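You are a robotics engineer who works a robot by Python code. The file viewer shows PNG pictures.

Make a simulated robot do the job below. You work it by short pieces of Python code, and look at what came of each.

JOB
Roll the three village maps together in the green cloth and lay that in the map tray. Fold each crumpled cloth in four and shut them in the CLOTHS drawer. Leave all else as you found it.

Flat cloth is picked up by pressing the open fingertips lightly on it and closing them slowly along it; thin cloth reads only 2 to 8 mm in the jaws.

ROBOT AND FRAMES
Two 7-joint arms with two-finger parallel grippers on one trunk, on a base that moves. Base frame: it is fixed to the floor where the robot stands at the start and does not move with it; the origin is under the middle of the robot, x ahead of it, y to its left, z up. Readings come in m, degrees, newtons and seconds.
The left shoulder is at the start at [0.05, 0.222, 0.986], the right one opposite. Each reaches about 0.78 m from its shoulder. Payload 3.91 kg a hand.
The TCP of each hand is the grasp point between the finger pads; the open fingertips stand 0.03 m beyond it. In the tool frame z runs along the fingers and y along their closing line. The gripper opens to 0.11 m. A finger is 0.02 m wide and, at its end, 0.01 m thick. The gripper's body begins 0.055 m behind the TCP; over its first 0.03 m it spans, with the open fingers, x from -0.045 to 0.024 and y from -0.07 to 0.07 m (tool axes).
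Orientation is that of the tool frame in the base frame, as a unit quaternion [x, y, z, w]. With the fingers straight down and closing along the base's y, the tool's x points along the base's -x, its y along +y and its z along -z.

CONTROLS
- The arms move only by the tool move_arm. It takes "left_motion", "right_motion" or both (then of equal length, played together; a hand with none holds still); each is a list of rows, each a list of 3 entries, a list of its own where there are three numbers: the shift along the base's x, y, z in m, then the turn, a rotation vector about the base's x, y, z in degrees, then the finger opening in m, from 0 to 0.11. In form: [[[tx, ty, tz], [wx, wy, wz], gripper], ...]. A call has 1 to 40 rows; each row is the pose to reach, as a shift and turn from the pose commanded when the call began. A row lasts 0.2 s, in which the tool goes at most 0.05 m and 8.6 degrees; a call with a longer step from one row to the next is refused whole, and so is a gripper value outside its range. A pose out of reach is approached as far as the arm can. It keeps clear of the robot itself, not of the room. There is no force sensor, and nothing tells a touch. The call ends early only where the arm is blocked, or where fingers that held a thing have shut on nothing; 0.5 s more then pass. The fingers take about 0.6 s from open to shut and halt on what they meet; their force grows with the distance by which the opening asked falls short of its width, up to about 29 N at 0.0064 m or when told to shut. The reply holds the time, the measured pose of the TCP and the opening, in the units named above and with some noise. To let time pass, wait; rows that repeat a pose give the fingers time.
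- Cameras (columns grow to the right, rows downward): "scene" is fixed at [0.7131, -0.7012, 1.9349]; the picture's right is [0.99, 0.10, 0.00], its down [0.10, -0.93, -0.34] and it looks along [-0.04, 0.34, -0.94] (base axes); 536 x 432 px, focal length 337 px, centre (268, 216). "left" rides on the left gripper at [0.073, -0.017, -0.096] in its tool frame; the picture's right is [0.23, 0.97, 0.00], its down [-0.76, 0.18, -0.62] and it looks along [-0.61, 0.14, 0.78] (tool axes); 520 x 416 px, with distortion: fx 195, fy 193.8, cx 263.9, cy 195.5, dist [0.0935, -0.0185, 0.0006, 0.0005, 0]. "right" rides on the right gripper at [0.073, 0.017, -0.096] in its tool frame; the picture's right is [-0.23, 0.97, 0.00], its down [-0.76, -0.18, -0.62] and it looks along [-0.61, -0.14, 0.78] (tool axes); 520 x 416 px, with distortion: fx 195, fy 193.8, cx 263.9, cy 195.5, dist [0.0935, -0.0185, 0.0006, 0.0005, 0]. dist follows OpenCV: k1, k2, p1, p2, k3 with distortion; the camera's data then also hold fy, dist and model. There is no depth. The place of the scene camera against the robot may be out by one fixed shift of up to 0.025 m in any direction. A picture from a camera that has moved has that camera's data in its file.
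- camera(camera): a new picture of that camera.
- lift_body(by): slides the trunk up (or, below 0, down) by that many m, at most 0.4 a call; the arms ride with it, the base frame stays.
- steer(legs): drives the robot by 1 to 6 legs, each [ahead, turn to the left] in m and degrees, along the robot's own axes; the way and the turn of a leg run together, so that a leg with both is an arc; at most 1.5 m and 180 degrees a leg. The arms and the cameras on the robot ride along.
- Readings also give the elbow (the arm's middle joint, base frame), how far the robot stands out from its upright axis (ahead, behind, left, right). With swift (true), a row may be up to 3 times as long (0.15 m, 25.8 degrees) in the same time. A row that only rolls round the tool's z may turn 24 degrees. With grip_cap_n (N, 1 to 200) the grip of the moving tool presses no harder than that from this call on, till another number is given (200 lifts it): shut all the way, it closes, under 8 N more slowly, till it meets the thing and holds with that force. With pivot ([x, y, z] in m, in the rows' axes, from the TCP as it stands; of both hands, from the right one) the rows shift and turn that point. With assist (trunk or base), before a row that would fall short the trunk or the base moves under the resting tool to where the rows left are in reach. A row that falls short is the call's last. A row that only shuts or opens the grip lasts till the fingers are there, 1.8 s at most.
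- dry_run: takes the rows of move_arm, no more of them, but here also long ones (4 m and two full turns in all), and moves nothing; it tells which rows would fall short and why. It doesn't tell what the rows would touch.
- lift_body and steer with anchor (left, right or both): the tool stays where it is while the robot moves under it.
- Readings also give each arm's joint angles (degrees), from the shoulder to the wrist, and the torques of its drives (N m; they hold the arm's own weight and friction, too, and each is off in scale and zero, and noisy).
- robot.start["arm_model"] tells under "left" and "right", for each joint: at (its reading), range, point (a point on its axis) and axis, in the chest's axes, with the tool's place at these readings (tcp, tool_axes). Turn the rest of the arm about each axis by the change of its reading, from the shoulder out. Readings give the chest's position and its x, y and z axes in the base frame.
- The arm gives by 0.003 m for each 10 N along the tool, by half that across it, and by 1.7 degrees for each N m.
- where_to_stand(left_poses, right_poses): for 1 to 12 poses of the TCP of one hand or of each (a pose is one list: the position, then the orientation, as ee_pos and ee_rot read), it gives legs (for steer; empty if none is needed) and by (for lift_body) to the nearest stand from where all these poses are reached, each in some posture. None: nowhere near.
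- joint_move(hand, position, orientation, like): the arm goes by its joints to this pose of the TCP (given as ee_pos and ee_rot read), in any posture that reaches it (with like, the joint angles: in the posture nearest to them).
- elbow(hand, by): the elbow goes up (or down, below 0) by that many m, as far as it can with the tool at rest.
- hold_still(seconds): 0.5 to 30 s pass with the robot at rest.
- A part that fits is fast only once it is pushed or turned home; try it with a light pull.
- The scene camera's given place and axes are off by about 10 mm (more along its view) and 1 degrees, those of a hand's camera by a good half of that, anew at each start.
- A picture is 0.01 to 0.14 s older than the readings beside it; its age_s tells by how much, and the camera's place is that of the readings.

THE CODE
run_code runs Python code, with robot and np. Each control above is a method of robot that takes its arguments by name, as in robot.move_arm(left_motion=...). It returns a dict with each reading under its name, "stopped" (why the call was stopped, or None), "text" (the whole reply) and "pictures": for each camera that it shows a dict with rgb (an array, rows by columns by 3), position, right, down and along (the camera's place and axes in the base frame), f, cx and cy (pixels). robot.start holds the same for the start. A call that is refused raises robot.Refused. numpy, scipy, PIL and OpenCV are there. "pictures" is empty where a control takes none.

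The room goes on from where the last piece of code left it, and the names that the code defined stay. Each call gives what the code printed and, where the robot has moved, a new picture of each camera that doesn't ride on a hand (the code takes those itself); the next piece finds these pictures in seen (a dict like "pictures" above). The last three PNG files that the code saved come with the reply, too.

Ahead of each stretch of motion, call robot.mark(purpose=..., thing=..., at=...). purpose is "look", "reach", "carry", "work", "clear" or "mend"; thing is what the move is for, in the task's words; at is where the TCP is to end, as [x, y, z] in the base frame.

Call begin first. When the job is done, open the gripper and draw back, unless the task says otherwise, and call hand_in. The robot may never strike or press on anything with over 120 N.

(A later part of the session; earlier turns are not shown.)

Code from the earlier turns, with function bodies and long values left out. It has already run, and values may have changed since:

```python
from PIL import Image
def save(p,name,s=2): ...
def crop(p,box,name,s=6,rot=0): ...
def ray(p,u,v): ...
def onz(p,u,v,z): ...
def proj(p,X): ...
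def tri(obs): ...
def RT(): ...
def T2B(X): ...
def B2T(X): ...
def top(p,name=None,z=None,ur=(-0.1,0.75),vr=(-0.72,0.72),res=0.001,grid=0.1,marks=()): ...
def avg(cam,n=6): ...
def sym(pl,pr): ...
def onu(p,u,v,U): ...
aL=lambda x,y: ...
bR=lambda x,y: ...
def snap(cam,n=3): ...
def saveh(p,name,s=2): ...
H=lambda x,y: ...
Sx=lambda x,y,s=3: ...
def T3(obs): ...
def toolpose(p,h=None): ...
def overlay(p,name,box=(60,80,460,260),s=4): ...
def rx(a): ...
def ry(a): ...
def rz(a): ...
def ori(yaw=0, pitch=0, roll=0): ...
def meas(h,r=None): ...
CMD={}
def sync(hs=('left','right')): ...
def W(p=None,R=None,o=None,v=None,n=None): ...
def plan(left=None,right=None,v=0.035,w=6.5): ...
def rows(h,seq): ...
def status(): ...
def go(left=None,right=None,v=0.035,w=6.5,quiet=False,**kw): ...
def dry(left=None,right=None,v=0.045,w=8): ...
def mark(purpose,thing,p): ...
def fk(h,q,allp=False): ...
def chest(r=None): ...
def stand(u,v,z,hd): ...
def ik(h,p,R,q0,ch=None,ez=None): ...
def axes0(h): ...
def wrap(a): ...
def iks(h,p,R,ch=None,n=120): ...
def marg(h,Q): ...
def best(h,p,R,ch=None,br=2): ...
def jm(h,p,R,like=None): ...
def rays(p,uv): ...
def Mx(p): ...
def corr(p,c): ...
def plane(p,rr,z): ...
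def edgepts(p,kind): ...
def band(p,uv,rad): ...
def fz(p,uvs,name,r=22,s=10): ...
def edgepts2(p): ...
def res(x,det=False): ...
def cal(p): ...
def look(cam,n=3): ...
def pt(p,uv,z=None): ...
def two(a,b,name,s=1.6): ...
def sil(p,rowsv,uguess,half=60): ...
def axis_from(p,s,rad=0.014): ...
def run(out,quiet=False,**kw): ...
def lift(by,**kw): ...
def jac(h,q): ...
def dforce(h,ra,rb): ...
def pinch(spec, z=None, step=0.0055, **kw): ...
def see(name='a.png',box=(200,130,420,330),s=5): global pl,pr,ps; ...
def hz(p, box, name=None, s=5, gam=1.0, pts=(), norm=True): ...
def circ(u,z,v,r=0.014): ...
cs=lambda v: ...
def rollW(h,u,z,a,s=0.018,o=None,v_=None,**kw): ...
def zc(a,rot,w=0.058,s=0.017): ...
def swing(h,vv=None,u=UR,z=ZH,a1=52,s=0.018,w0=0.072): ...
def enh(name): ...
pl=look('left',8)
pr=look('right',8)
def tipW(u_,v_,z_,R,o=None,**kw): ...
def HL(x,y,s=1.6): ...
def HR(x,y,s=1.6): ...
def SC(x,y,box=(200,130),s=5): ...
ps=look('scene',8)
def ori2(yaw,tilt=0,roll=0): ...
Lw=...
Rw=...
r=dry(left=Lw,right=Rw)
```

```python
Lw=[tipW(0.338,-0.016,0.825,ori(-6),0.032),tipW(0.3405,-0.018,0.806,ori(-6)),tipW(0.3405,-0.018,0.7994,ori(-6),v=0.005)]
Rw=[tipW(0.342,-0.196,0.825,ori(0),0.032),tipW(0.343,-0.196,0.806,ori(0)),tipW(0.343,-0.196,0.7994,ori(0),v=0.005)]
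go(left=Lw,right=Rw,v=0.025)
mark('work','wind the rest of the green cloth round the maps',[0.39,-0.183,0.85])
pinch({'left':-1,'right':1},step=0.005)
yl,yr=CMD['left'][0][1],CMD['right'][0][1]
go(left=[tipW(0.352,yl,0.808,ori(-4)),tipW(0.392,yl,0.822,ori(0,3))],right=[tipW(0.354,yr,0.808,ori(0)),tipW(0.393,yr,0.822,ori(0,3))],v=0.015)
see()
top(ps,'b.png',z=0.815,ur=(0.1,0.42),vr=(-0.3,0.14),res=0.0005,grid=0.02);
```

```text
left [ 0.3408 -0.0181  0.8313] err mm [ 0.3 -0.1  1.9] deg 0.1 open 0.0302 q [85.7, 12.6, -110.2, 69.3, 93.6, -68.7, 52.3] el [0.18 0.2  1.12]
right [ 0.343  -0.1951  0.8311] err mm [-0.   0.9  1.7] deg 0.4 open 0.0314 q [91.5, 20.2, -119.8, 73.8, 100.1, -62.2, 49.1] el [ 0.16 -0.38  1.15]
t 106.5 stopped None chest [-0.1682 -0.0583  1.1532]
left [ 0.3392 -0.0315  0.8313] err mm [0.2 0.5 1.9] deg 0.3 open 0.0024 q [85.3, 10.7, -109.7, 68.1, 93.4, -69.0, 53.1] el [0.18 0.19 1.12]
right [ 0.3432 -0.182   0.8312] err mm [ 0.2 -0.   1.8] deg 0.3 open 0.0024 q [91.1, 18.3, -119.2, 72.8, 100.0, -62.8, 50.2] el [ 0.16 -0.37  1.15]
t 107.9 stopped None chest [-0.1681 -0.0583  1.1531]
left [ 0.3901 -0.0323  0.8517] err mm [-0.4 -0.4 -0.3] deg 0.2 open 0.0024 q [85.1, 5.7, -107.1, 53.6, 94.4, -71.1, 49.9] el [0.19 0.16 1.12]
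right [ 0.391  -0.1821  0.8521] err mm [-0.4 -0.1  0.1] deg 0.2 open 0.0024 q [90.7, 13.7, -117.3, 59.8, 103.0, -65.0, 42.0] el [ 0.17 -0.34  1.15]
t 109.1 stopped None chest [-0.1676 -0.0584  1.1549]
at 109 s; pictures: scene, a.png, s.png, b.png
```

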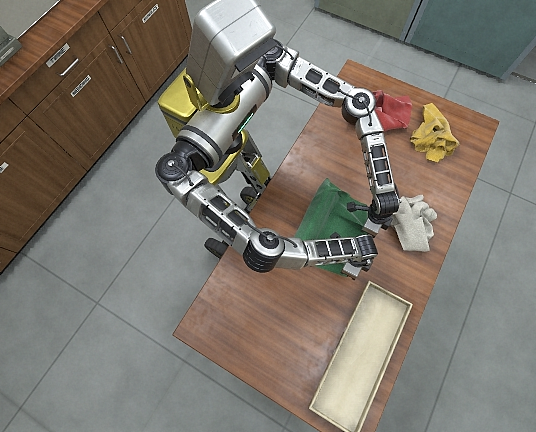

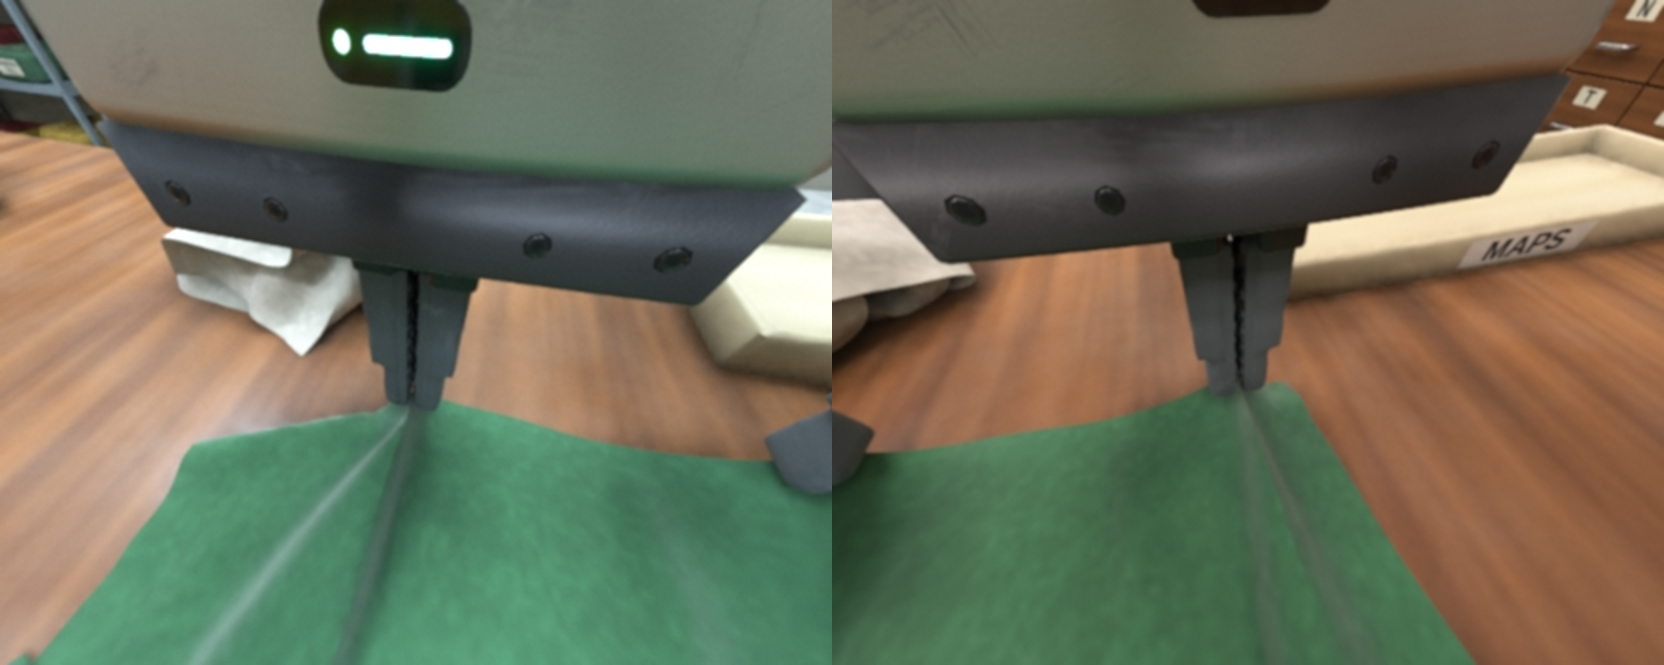

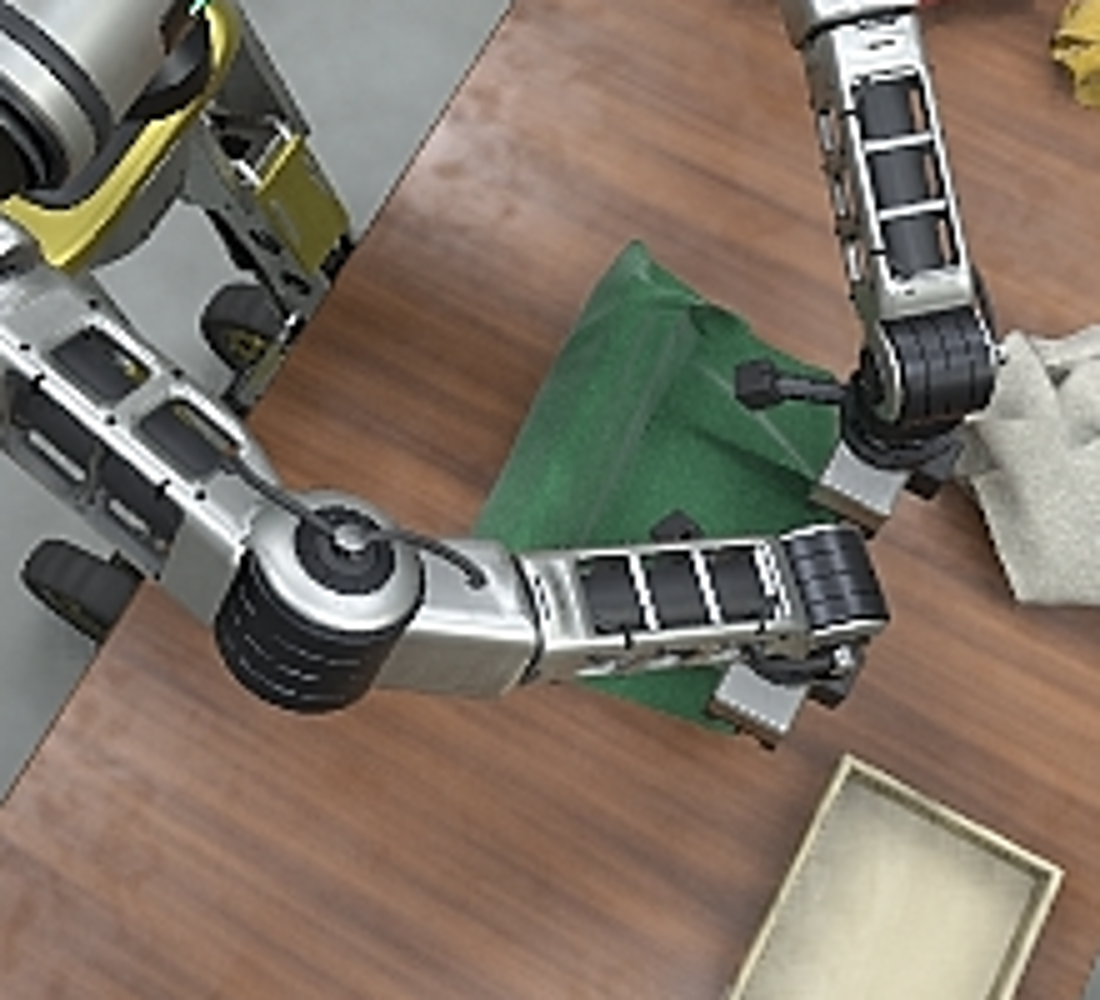

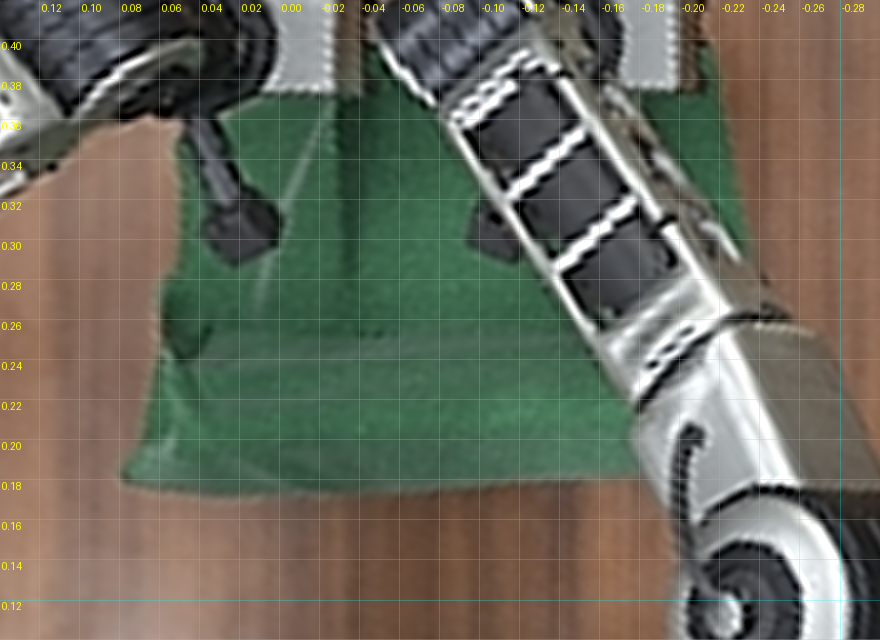

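```python
path=[(0.36,0.858,5),(0.324,0.9,10),(0.236,0.937,18),(0.178,0.921,26),(0.147,0.891,32),(0.137,0.858,37),(0.143,0.832,40)]
Lw=[tipW(u+0.003,yl+0.002,z,ori(0,a)) for u,z,a in path]; Rw=[tipW(u+0.008,yr-0.002,z,ori(0,a)) for u,z,a in path]
mark('work','wind the rest of the green cloth round the maps',Rw[-1]['p'])
r=dry(left=Lw,right=Rw)
if 'every row' in r['text']: go(left=Lw,right=Rw,v=0.022)
see()
```

```text
9 rows; right hand would fall short: row 7, 8, 9 (row 7: joint 4 at its end (1 is at the shoulder); short by 0.006 m and 1.0 degrees; another posture of the arm reaches the last pose; with assist the robot looks for a place from which the rows are in reach)
at 109 s; pictures: scene, a.png, s.png
```

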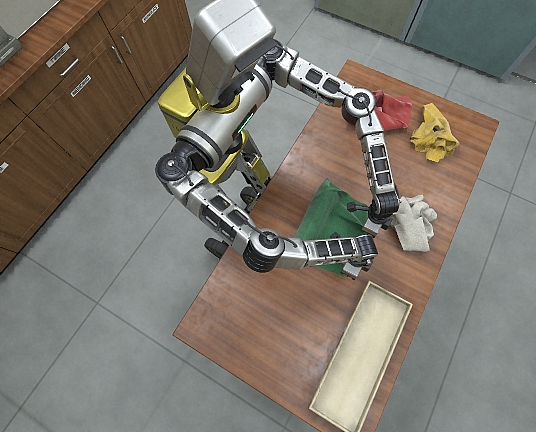

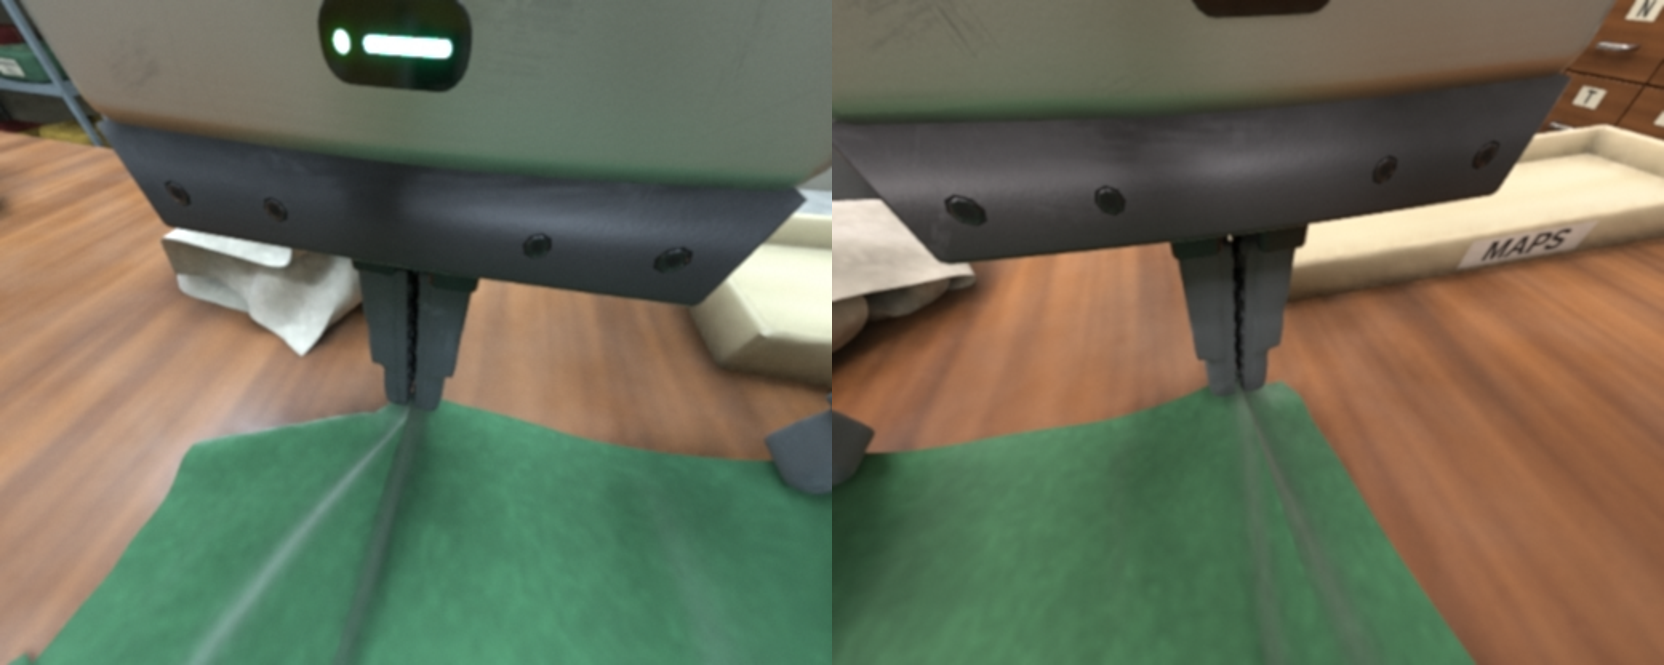

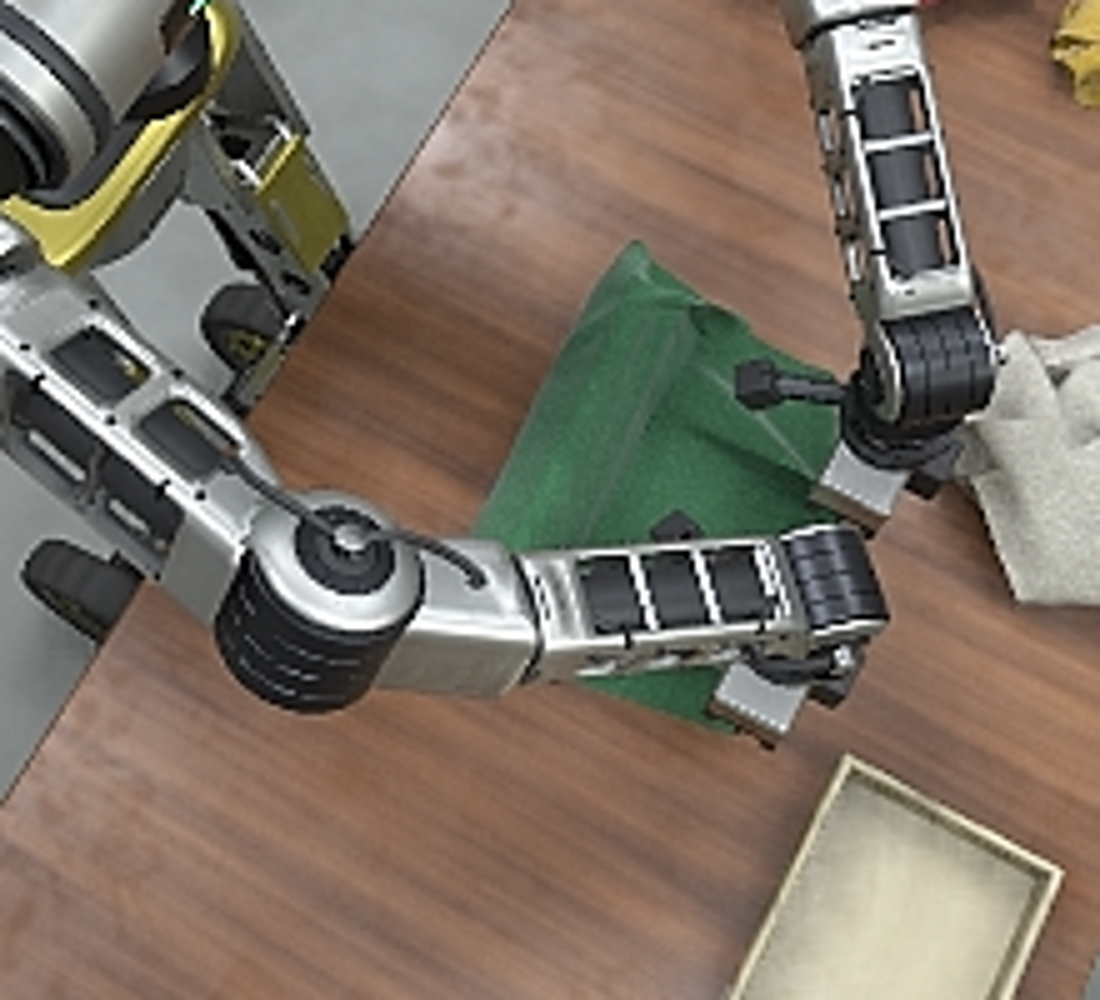

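```python
path=[(0.36,0.858,4),(0.324,0.9,7),(0.236,0.937,10),(0.178,0.921,13),(0.147,0.891,17),(0.137,0.858,23),(0.143,0.832,32)]
Lw=[tipW(u+0.003,yl+0.002,z,ori(0,a)) for u,z,a in path]; Rw=[tipW(u+0.008,yr-0.002,z,ori(0,a)) for u,z,a in path]
r=dry(left=Lw,right=Rw)
if 'every row' in r['text']:
    go(left=Lw,right=Rw,v=0.022); see()
```

```text
9 rows; every row is in reach
left [ 0.1304 -0.0299  0.8576] err mm [0.3 0.1 0.2] deg 0.2 open 0.0024 q [94.1, 5.2, -126.2, 132.2, 44.4, -84.7, 140.2] el [0.19 0.16 1.16]
right [ 0.1353 -0.1837  0.8571] err mm [ 0.2  0.3 -0.3] deg 0.2 open 0.0024 q [93.0, 27.4, -132.1, 141.5, 29.7, -81.7, 127.9] el [ 0.14 -0.41  1.16]
t 113.0 stopped None chest [-0.1676 -0.0582  1.1546]
at 113 s; pictures: scene, a.png, s.png
```

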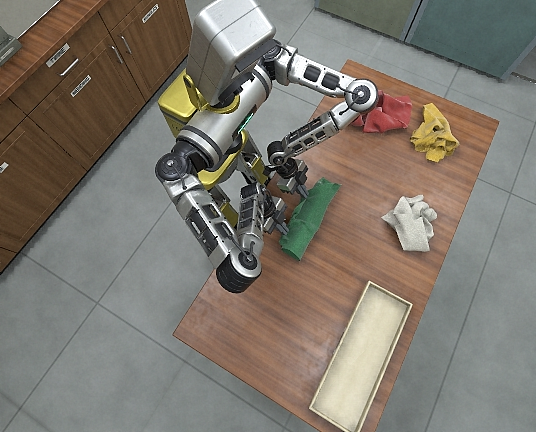

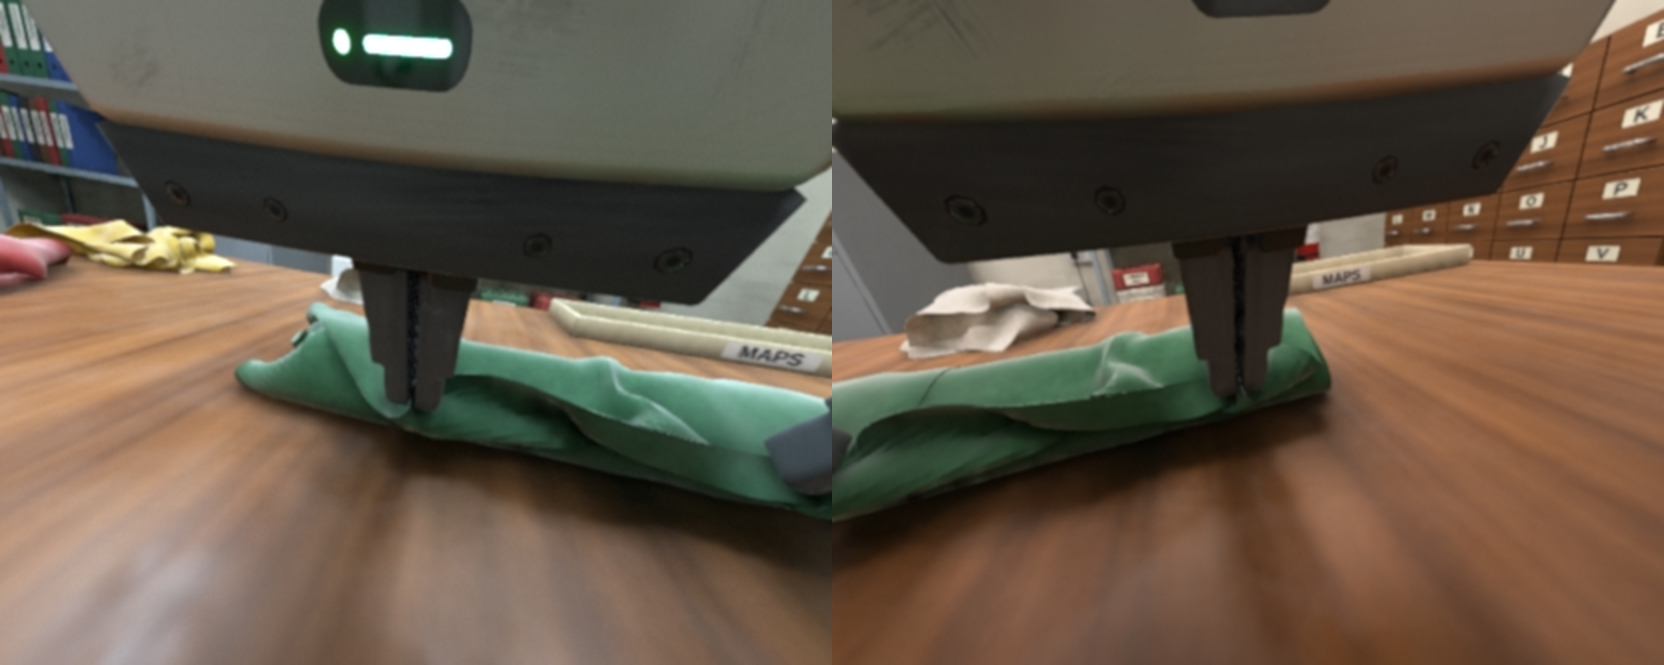

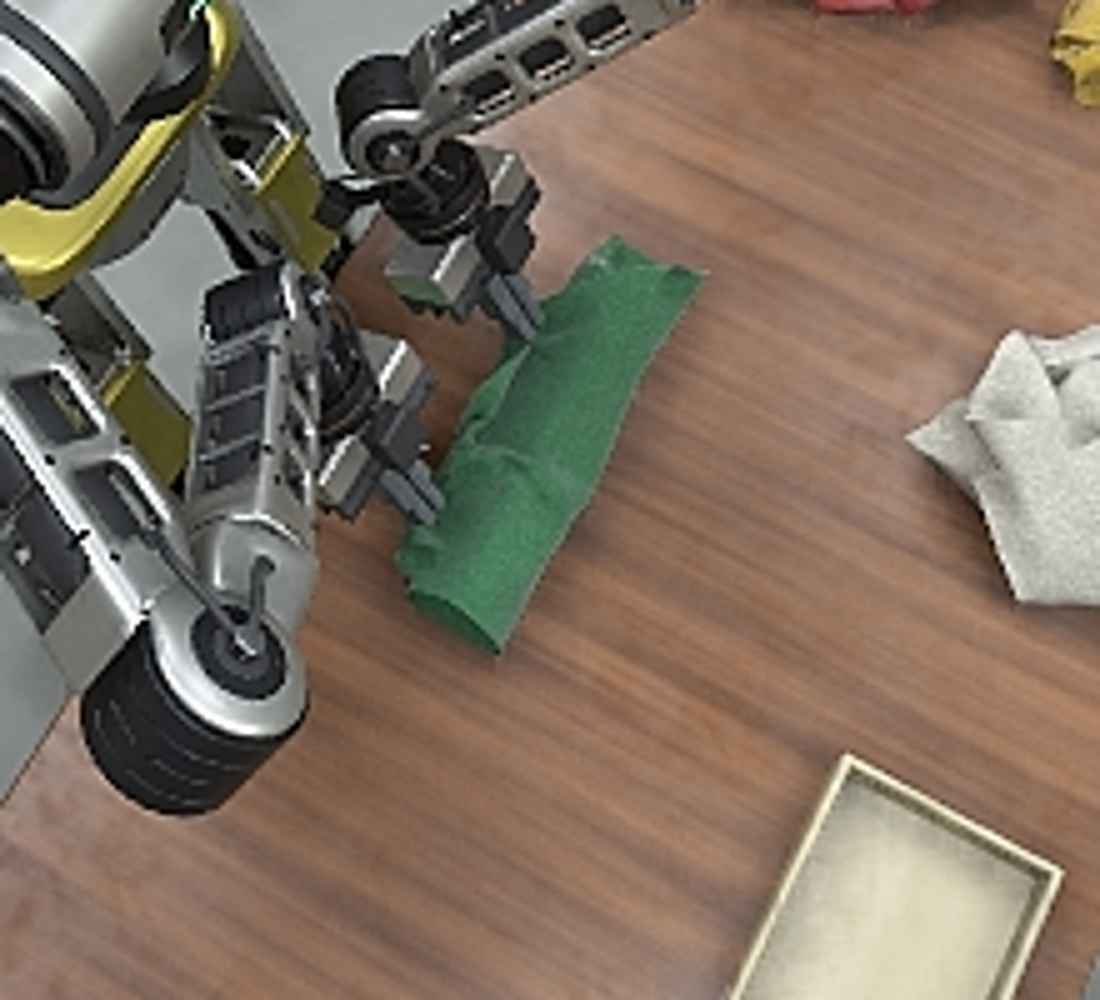

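```python
ps=look('scene',8);pl=look('left',6);pr=look('right',6)
top(ps,'a.png',z=0.825,ur=(0.08,0.3),vr=(-0.3,0.12),res=0.0003,grid=0.02); enh('a.png')
Image.fromarray(np.vstack([hz(pl,(130,170,520,340),s=4,gam=0.7),hz(pr,(0,170,390,340),s=4,gam=0.7)])).save('b.png')
```

```text
at 113 s; pictures: a.png, b.png
```

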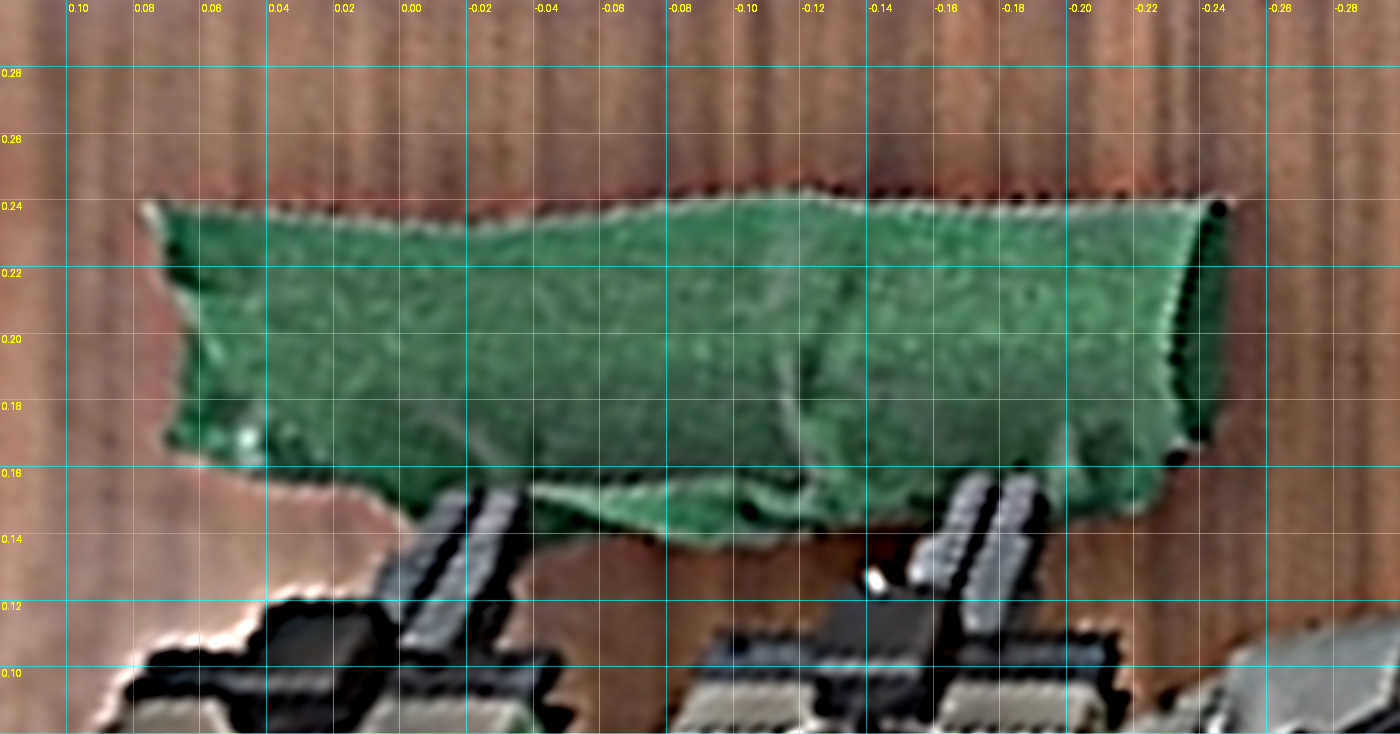

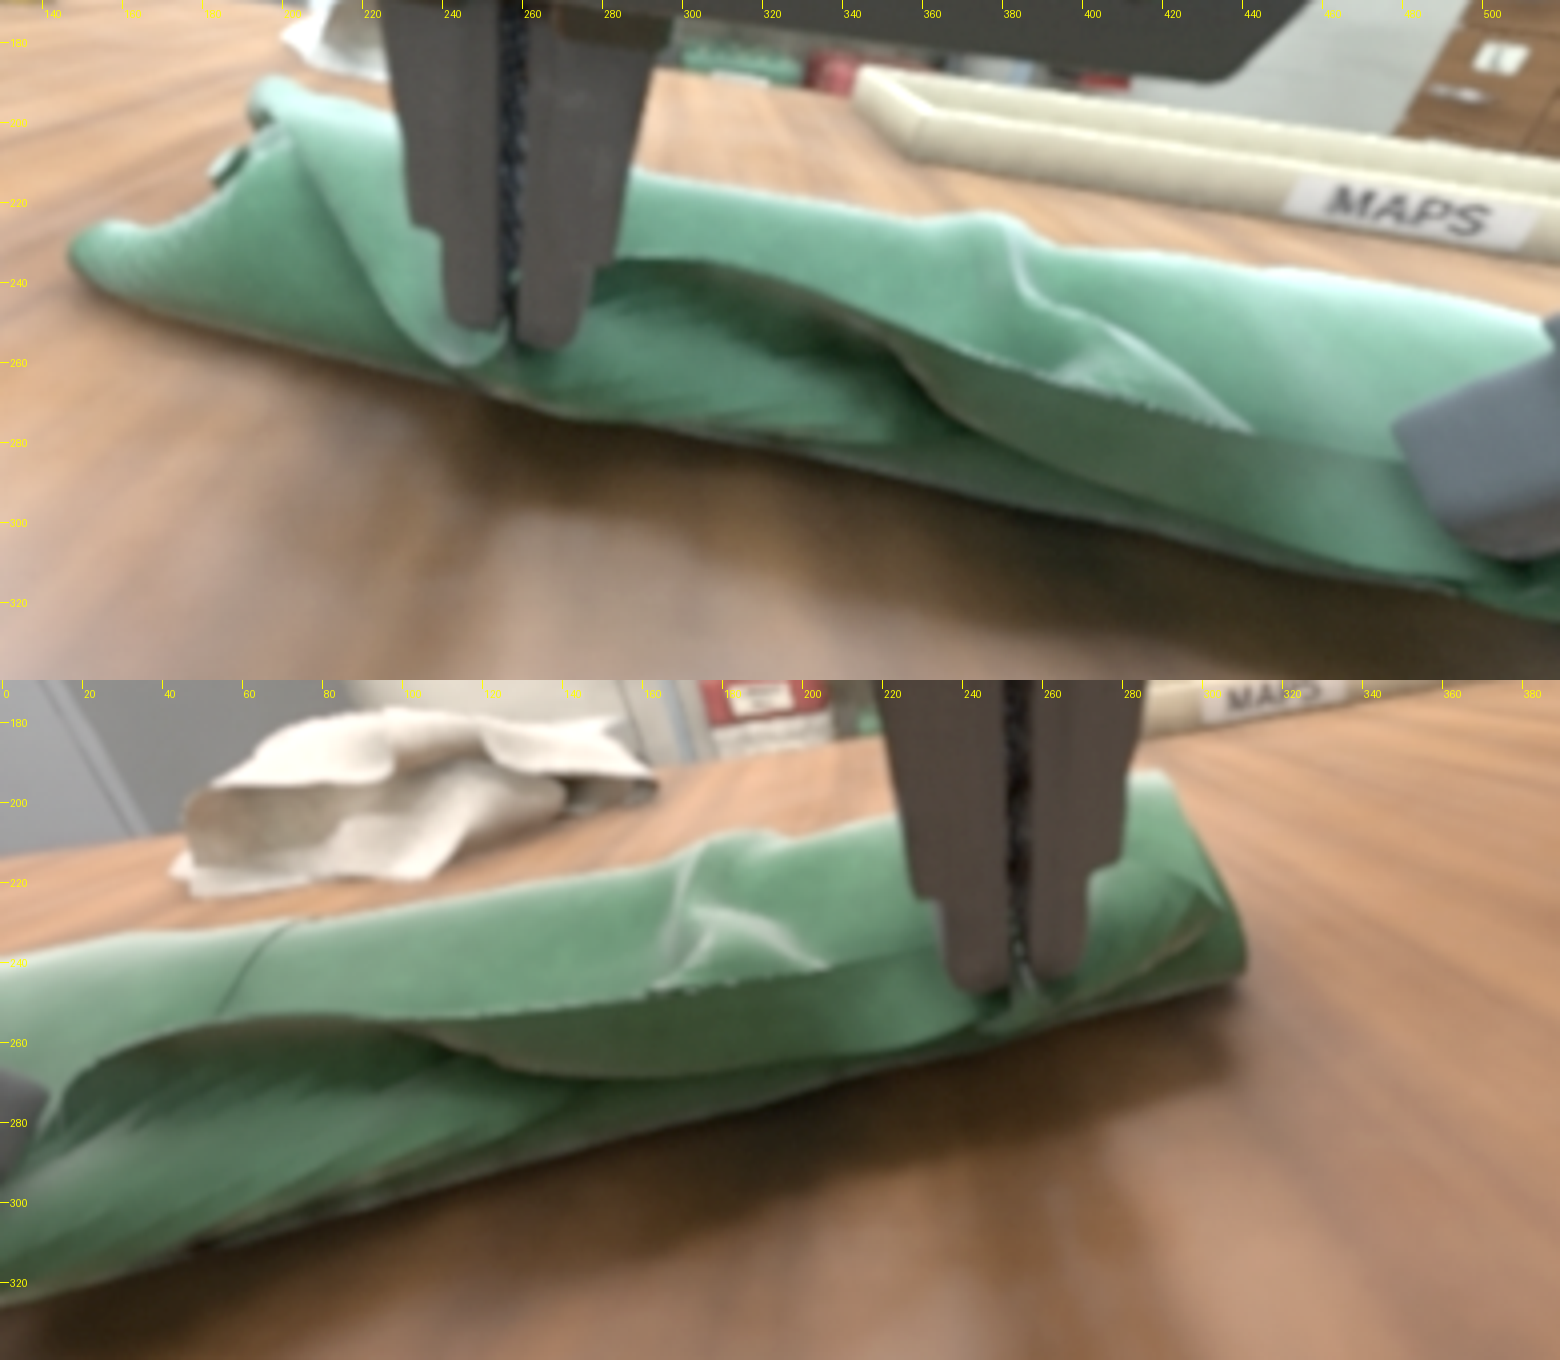

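```python
U=lambda x,y:(519-x,415-y)
print('wrinkle top',T3([(pl,*U(381,223)),(pr,*U(180,207))]))
Lw=[tipW(0.147,yl+0.003,0.819,ori(0,36),n=2),tipW(0.145,yl+0.014,0.818,ori(0,36),0.026,n=3),tipW(0.125,yl+0.02,0.815,ori(0,28),0.03,n=2),tipW(0.115,yl+0.05,0.86,ori(0,8),0.035),tipW(0.14,0.09,0.90,ori(0,0))]
Rw=[tipW(0.151,yr-0.003,0.819,ori(0,36),n=2),tipW(0.149,yr-0.014,0.818,ori(0,36),0.026,n=3),tipW(0.129,yr-0.016,0.815,ori(0,28),0.03,n=2),tipW(0.13,yr,0.865,ori(15,8),0.05),tipW(0.195,-0.10,0.89,ori(90,0),0.1)]
mark('clear','rim of the green cloth',Rw[-1]['p'])
r=dry(left=Lw,right=Rw)
if 'every row' in r['text']:
    go(left=Lw,right=Rw,v=0.03,w=7.5); see()
```

```text
wrinkle top (array([ 0.2056, -0.1294,  0.848 ]), [0.0006, 0.0006])
24 rows; every row is in reach
left [0.1395 0.0906 0.9297] err mm [-0.5  0.6 -0.3] deg 0.4 open 0.0336 q [109.0, 46.8, -119.0, 134.6, 89.0, -70.1, 86.1] el [0.1  0.36 1.22]
right [ 0.1949 -0.1002  0.92  ] err mm [-0.1 -0.2  0. ] deg 0.0 open 0.1006 q [99.5, 19.8, -108.9, 109.7, 93.3, -72.3, -3.7] el [ 0.16 -0.37  1.2 ]
t 118.2 stopped None chest [-0.1675 -0.0584  1.1556]
at 118 s; pictures: scene, a.png, s.png
```

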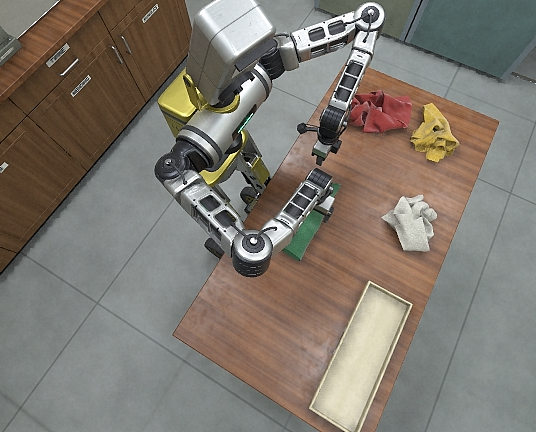

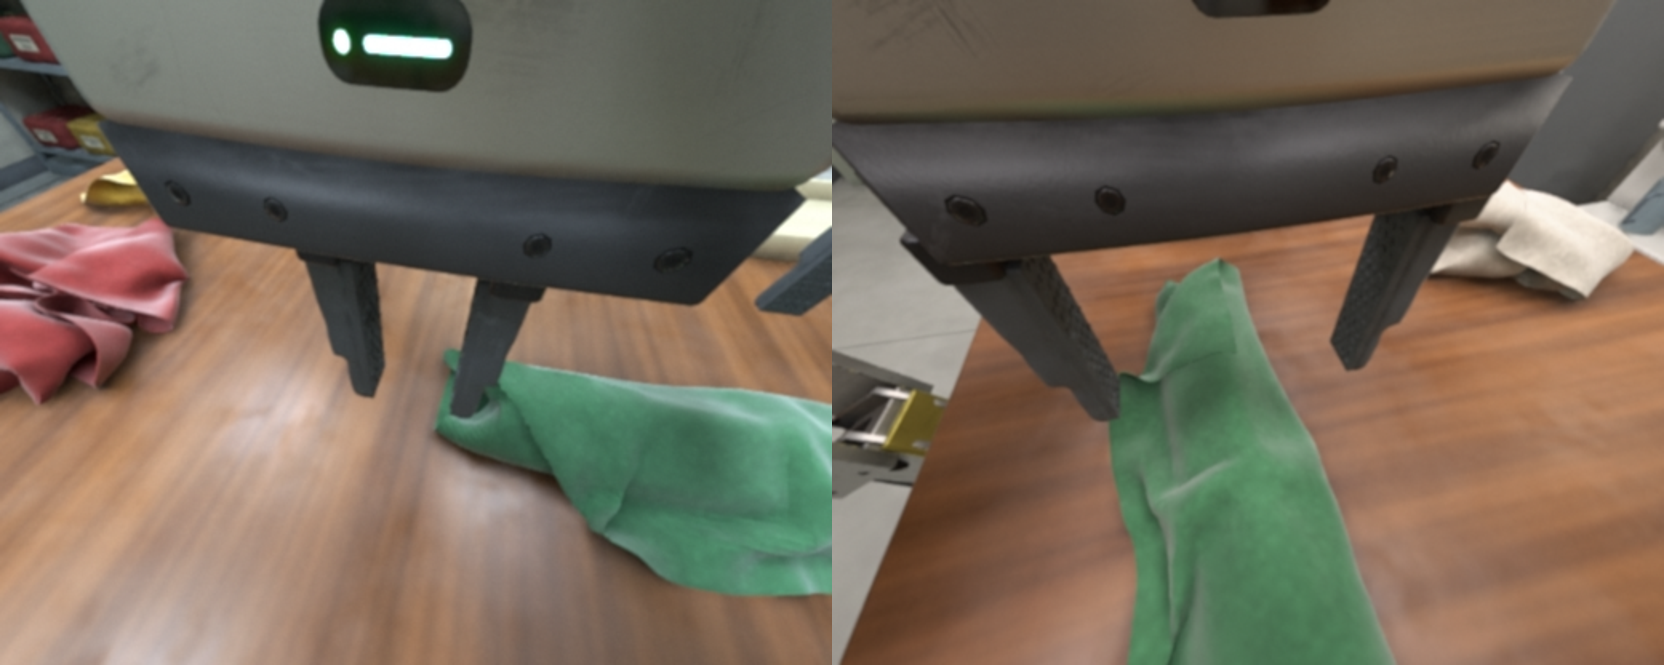

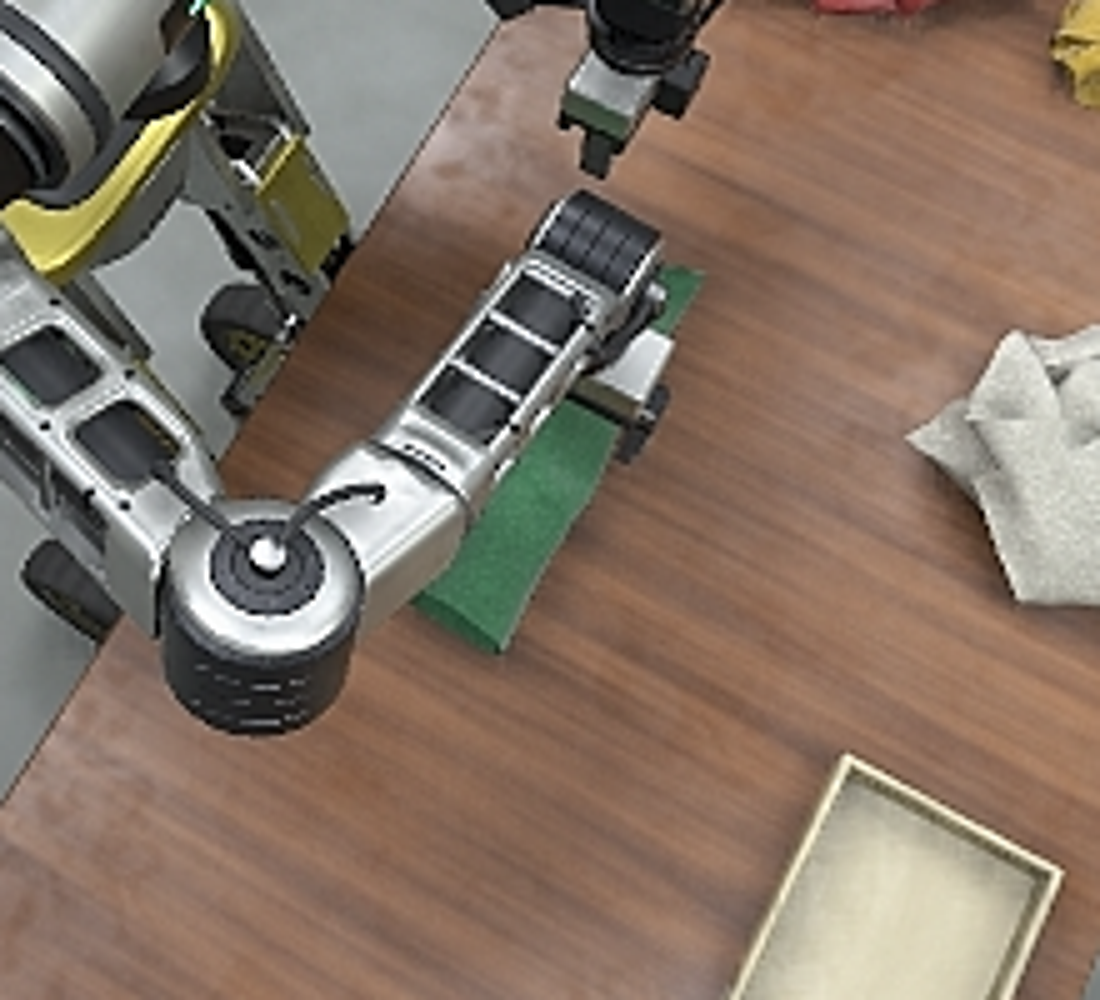

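```python
pl=look('left',6);pr=look('right',6)
Image.fromarray(np.hstack([hz(pl,(260,200,520,390),s=4,gam=0.8),hz(pr,(150,150,330,340),s=4,gam=0.8)])).save('a.png'); enh('a.png')
top(pr,'b.png',z=0.82,ur=(0.1,0.3),vr=(-0.25,0.12),res=0.0003,grid=0.02); enh('b.png')
```

```text
at 118 s; pictures: a.png, b.png
```

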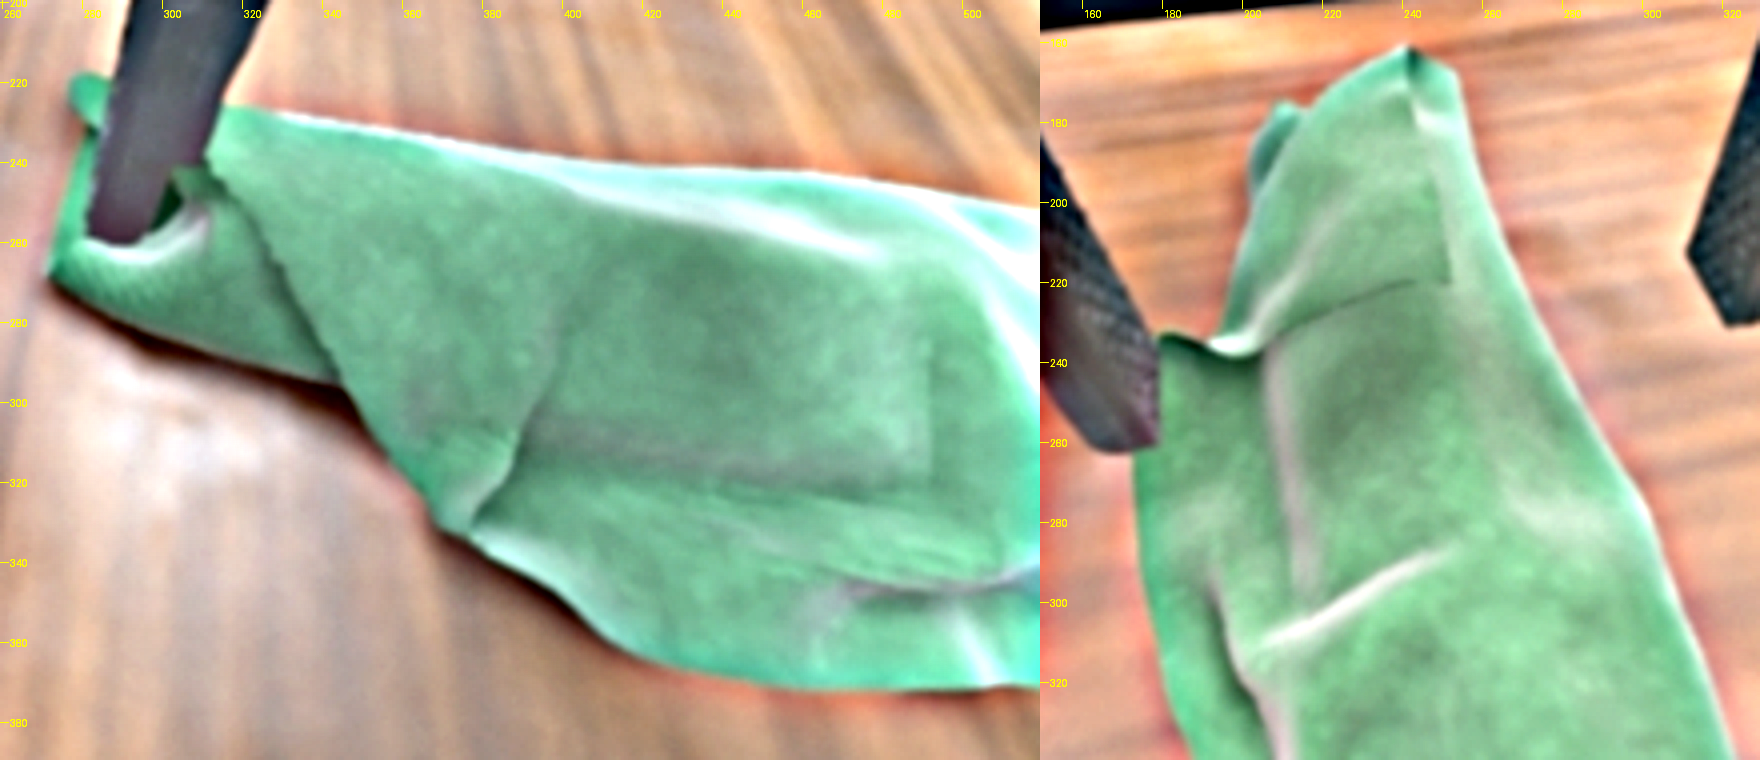

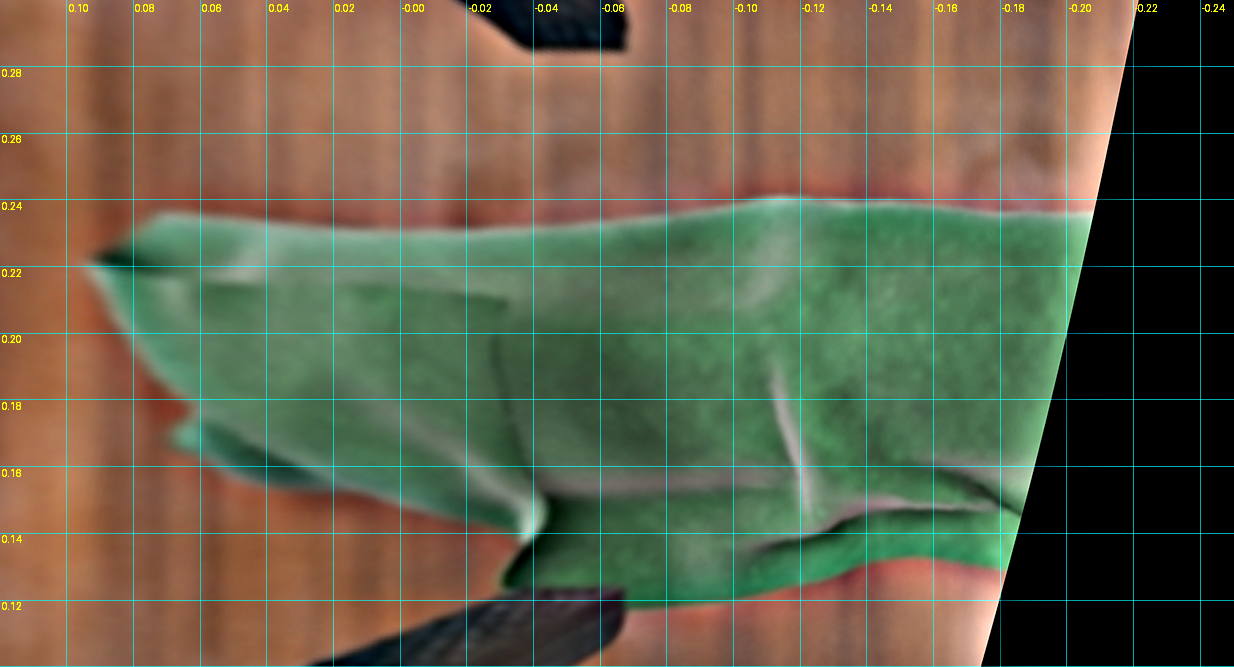

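```python
cR=np.array([0.196,-0.094])
Rw=[tipW(*cR,0.85,ori(91),0.102),tipW(*cR,0.8035,ori(91),0.102,v=0.014)]
mark('reach','the roll of maps in the green cloth',Rw[-1]['p'])
go(right=Rw,v=0.025,quiet=True)
go(right=[W(o=0.075,n=3),W(o=0.048,n=5),W(n=1)],grip_cap_n=12)
see()
```

```text
left [0.1396 0.0905 0.9297] err mm [-0.4  0.5 -0.3] deg 0.4 open 0.0336 q [108.9, 46.7, -119.0, 134.6, 88.9, -70.0, 86.2] el [0.1  0.36 1.22]
right [ 0.1956 -0.0937  0.8341] err mm [-0.4  0.3  0.6] deg 0.2 open 0.0566 q [90.0, 15.6, -115.6, 103.5, 83.9, -65.2, -3.5] el [ 0.17 -0.35  1.15]
t 123.9 stopped None chest [-0.1676 -0.0584  1.1558]
at 124 s; pictures: scene, a.png, s.png
```

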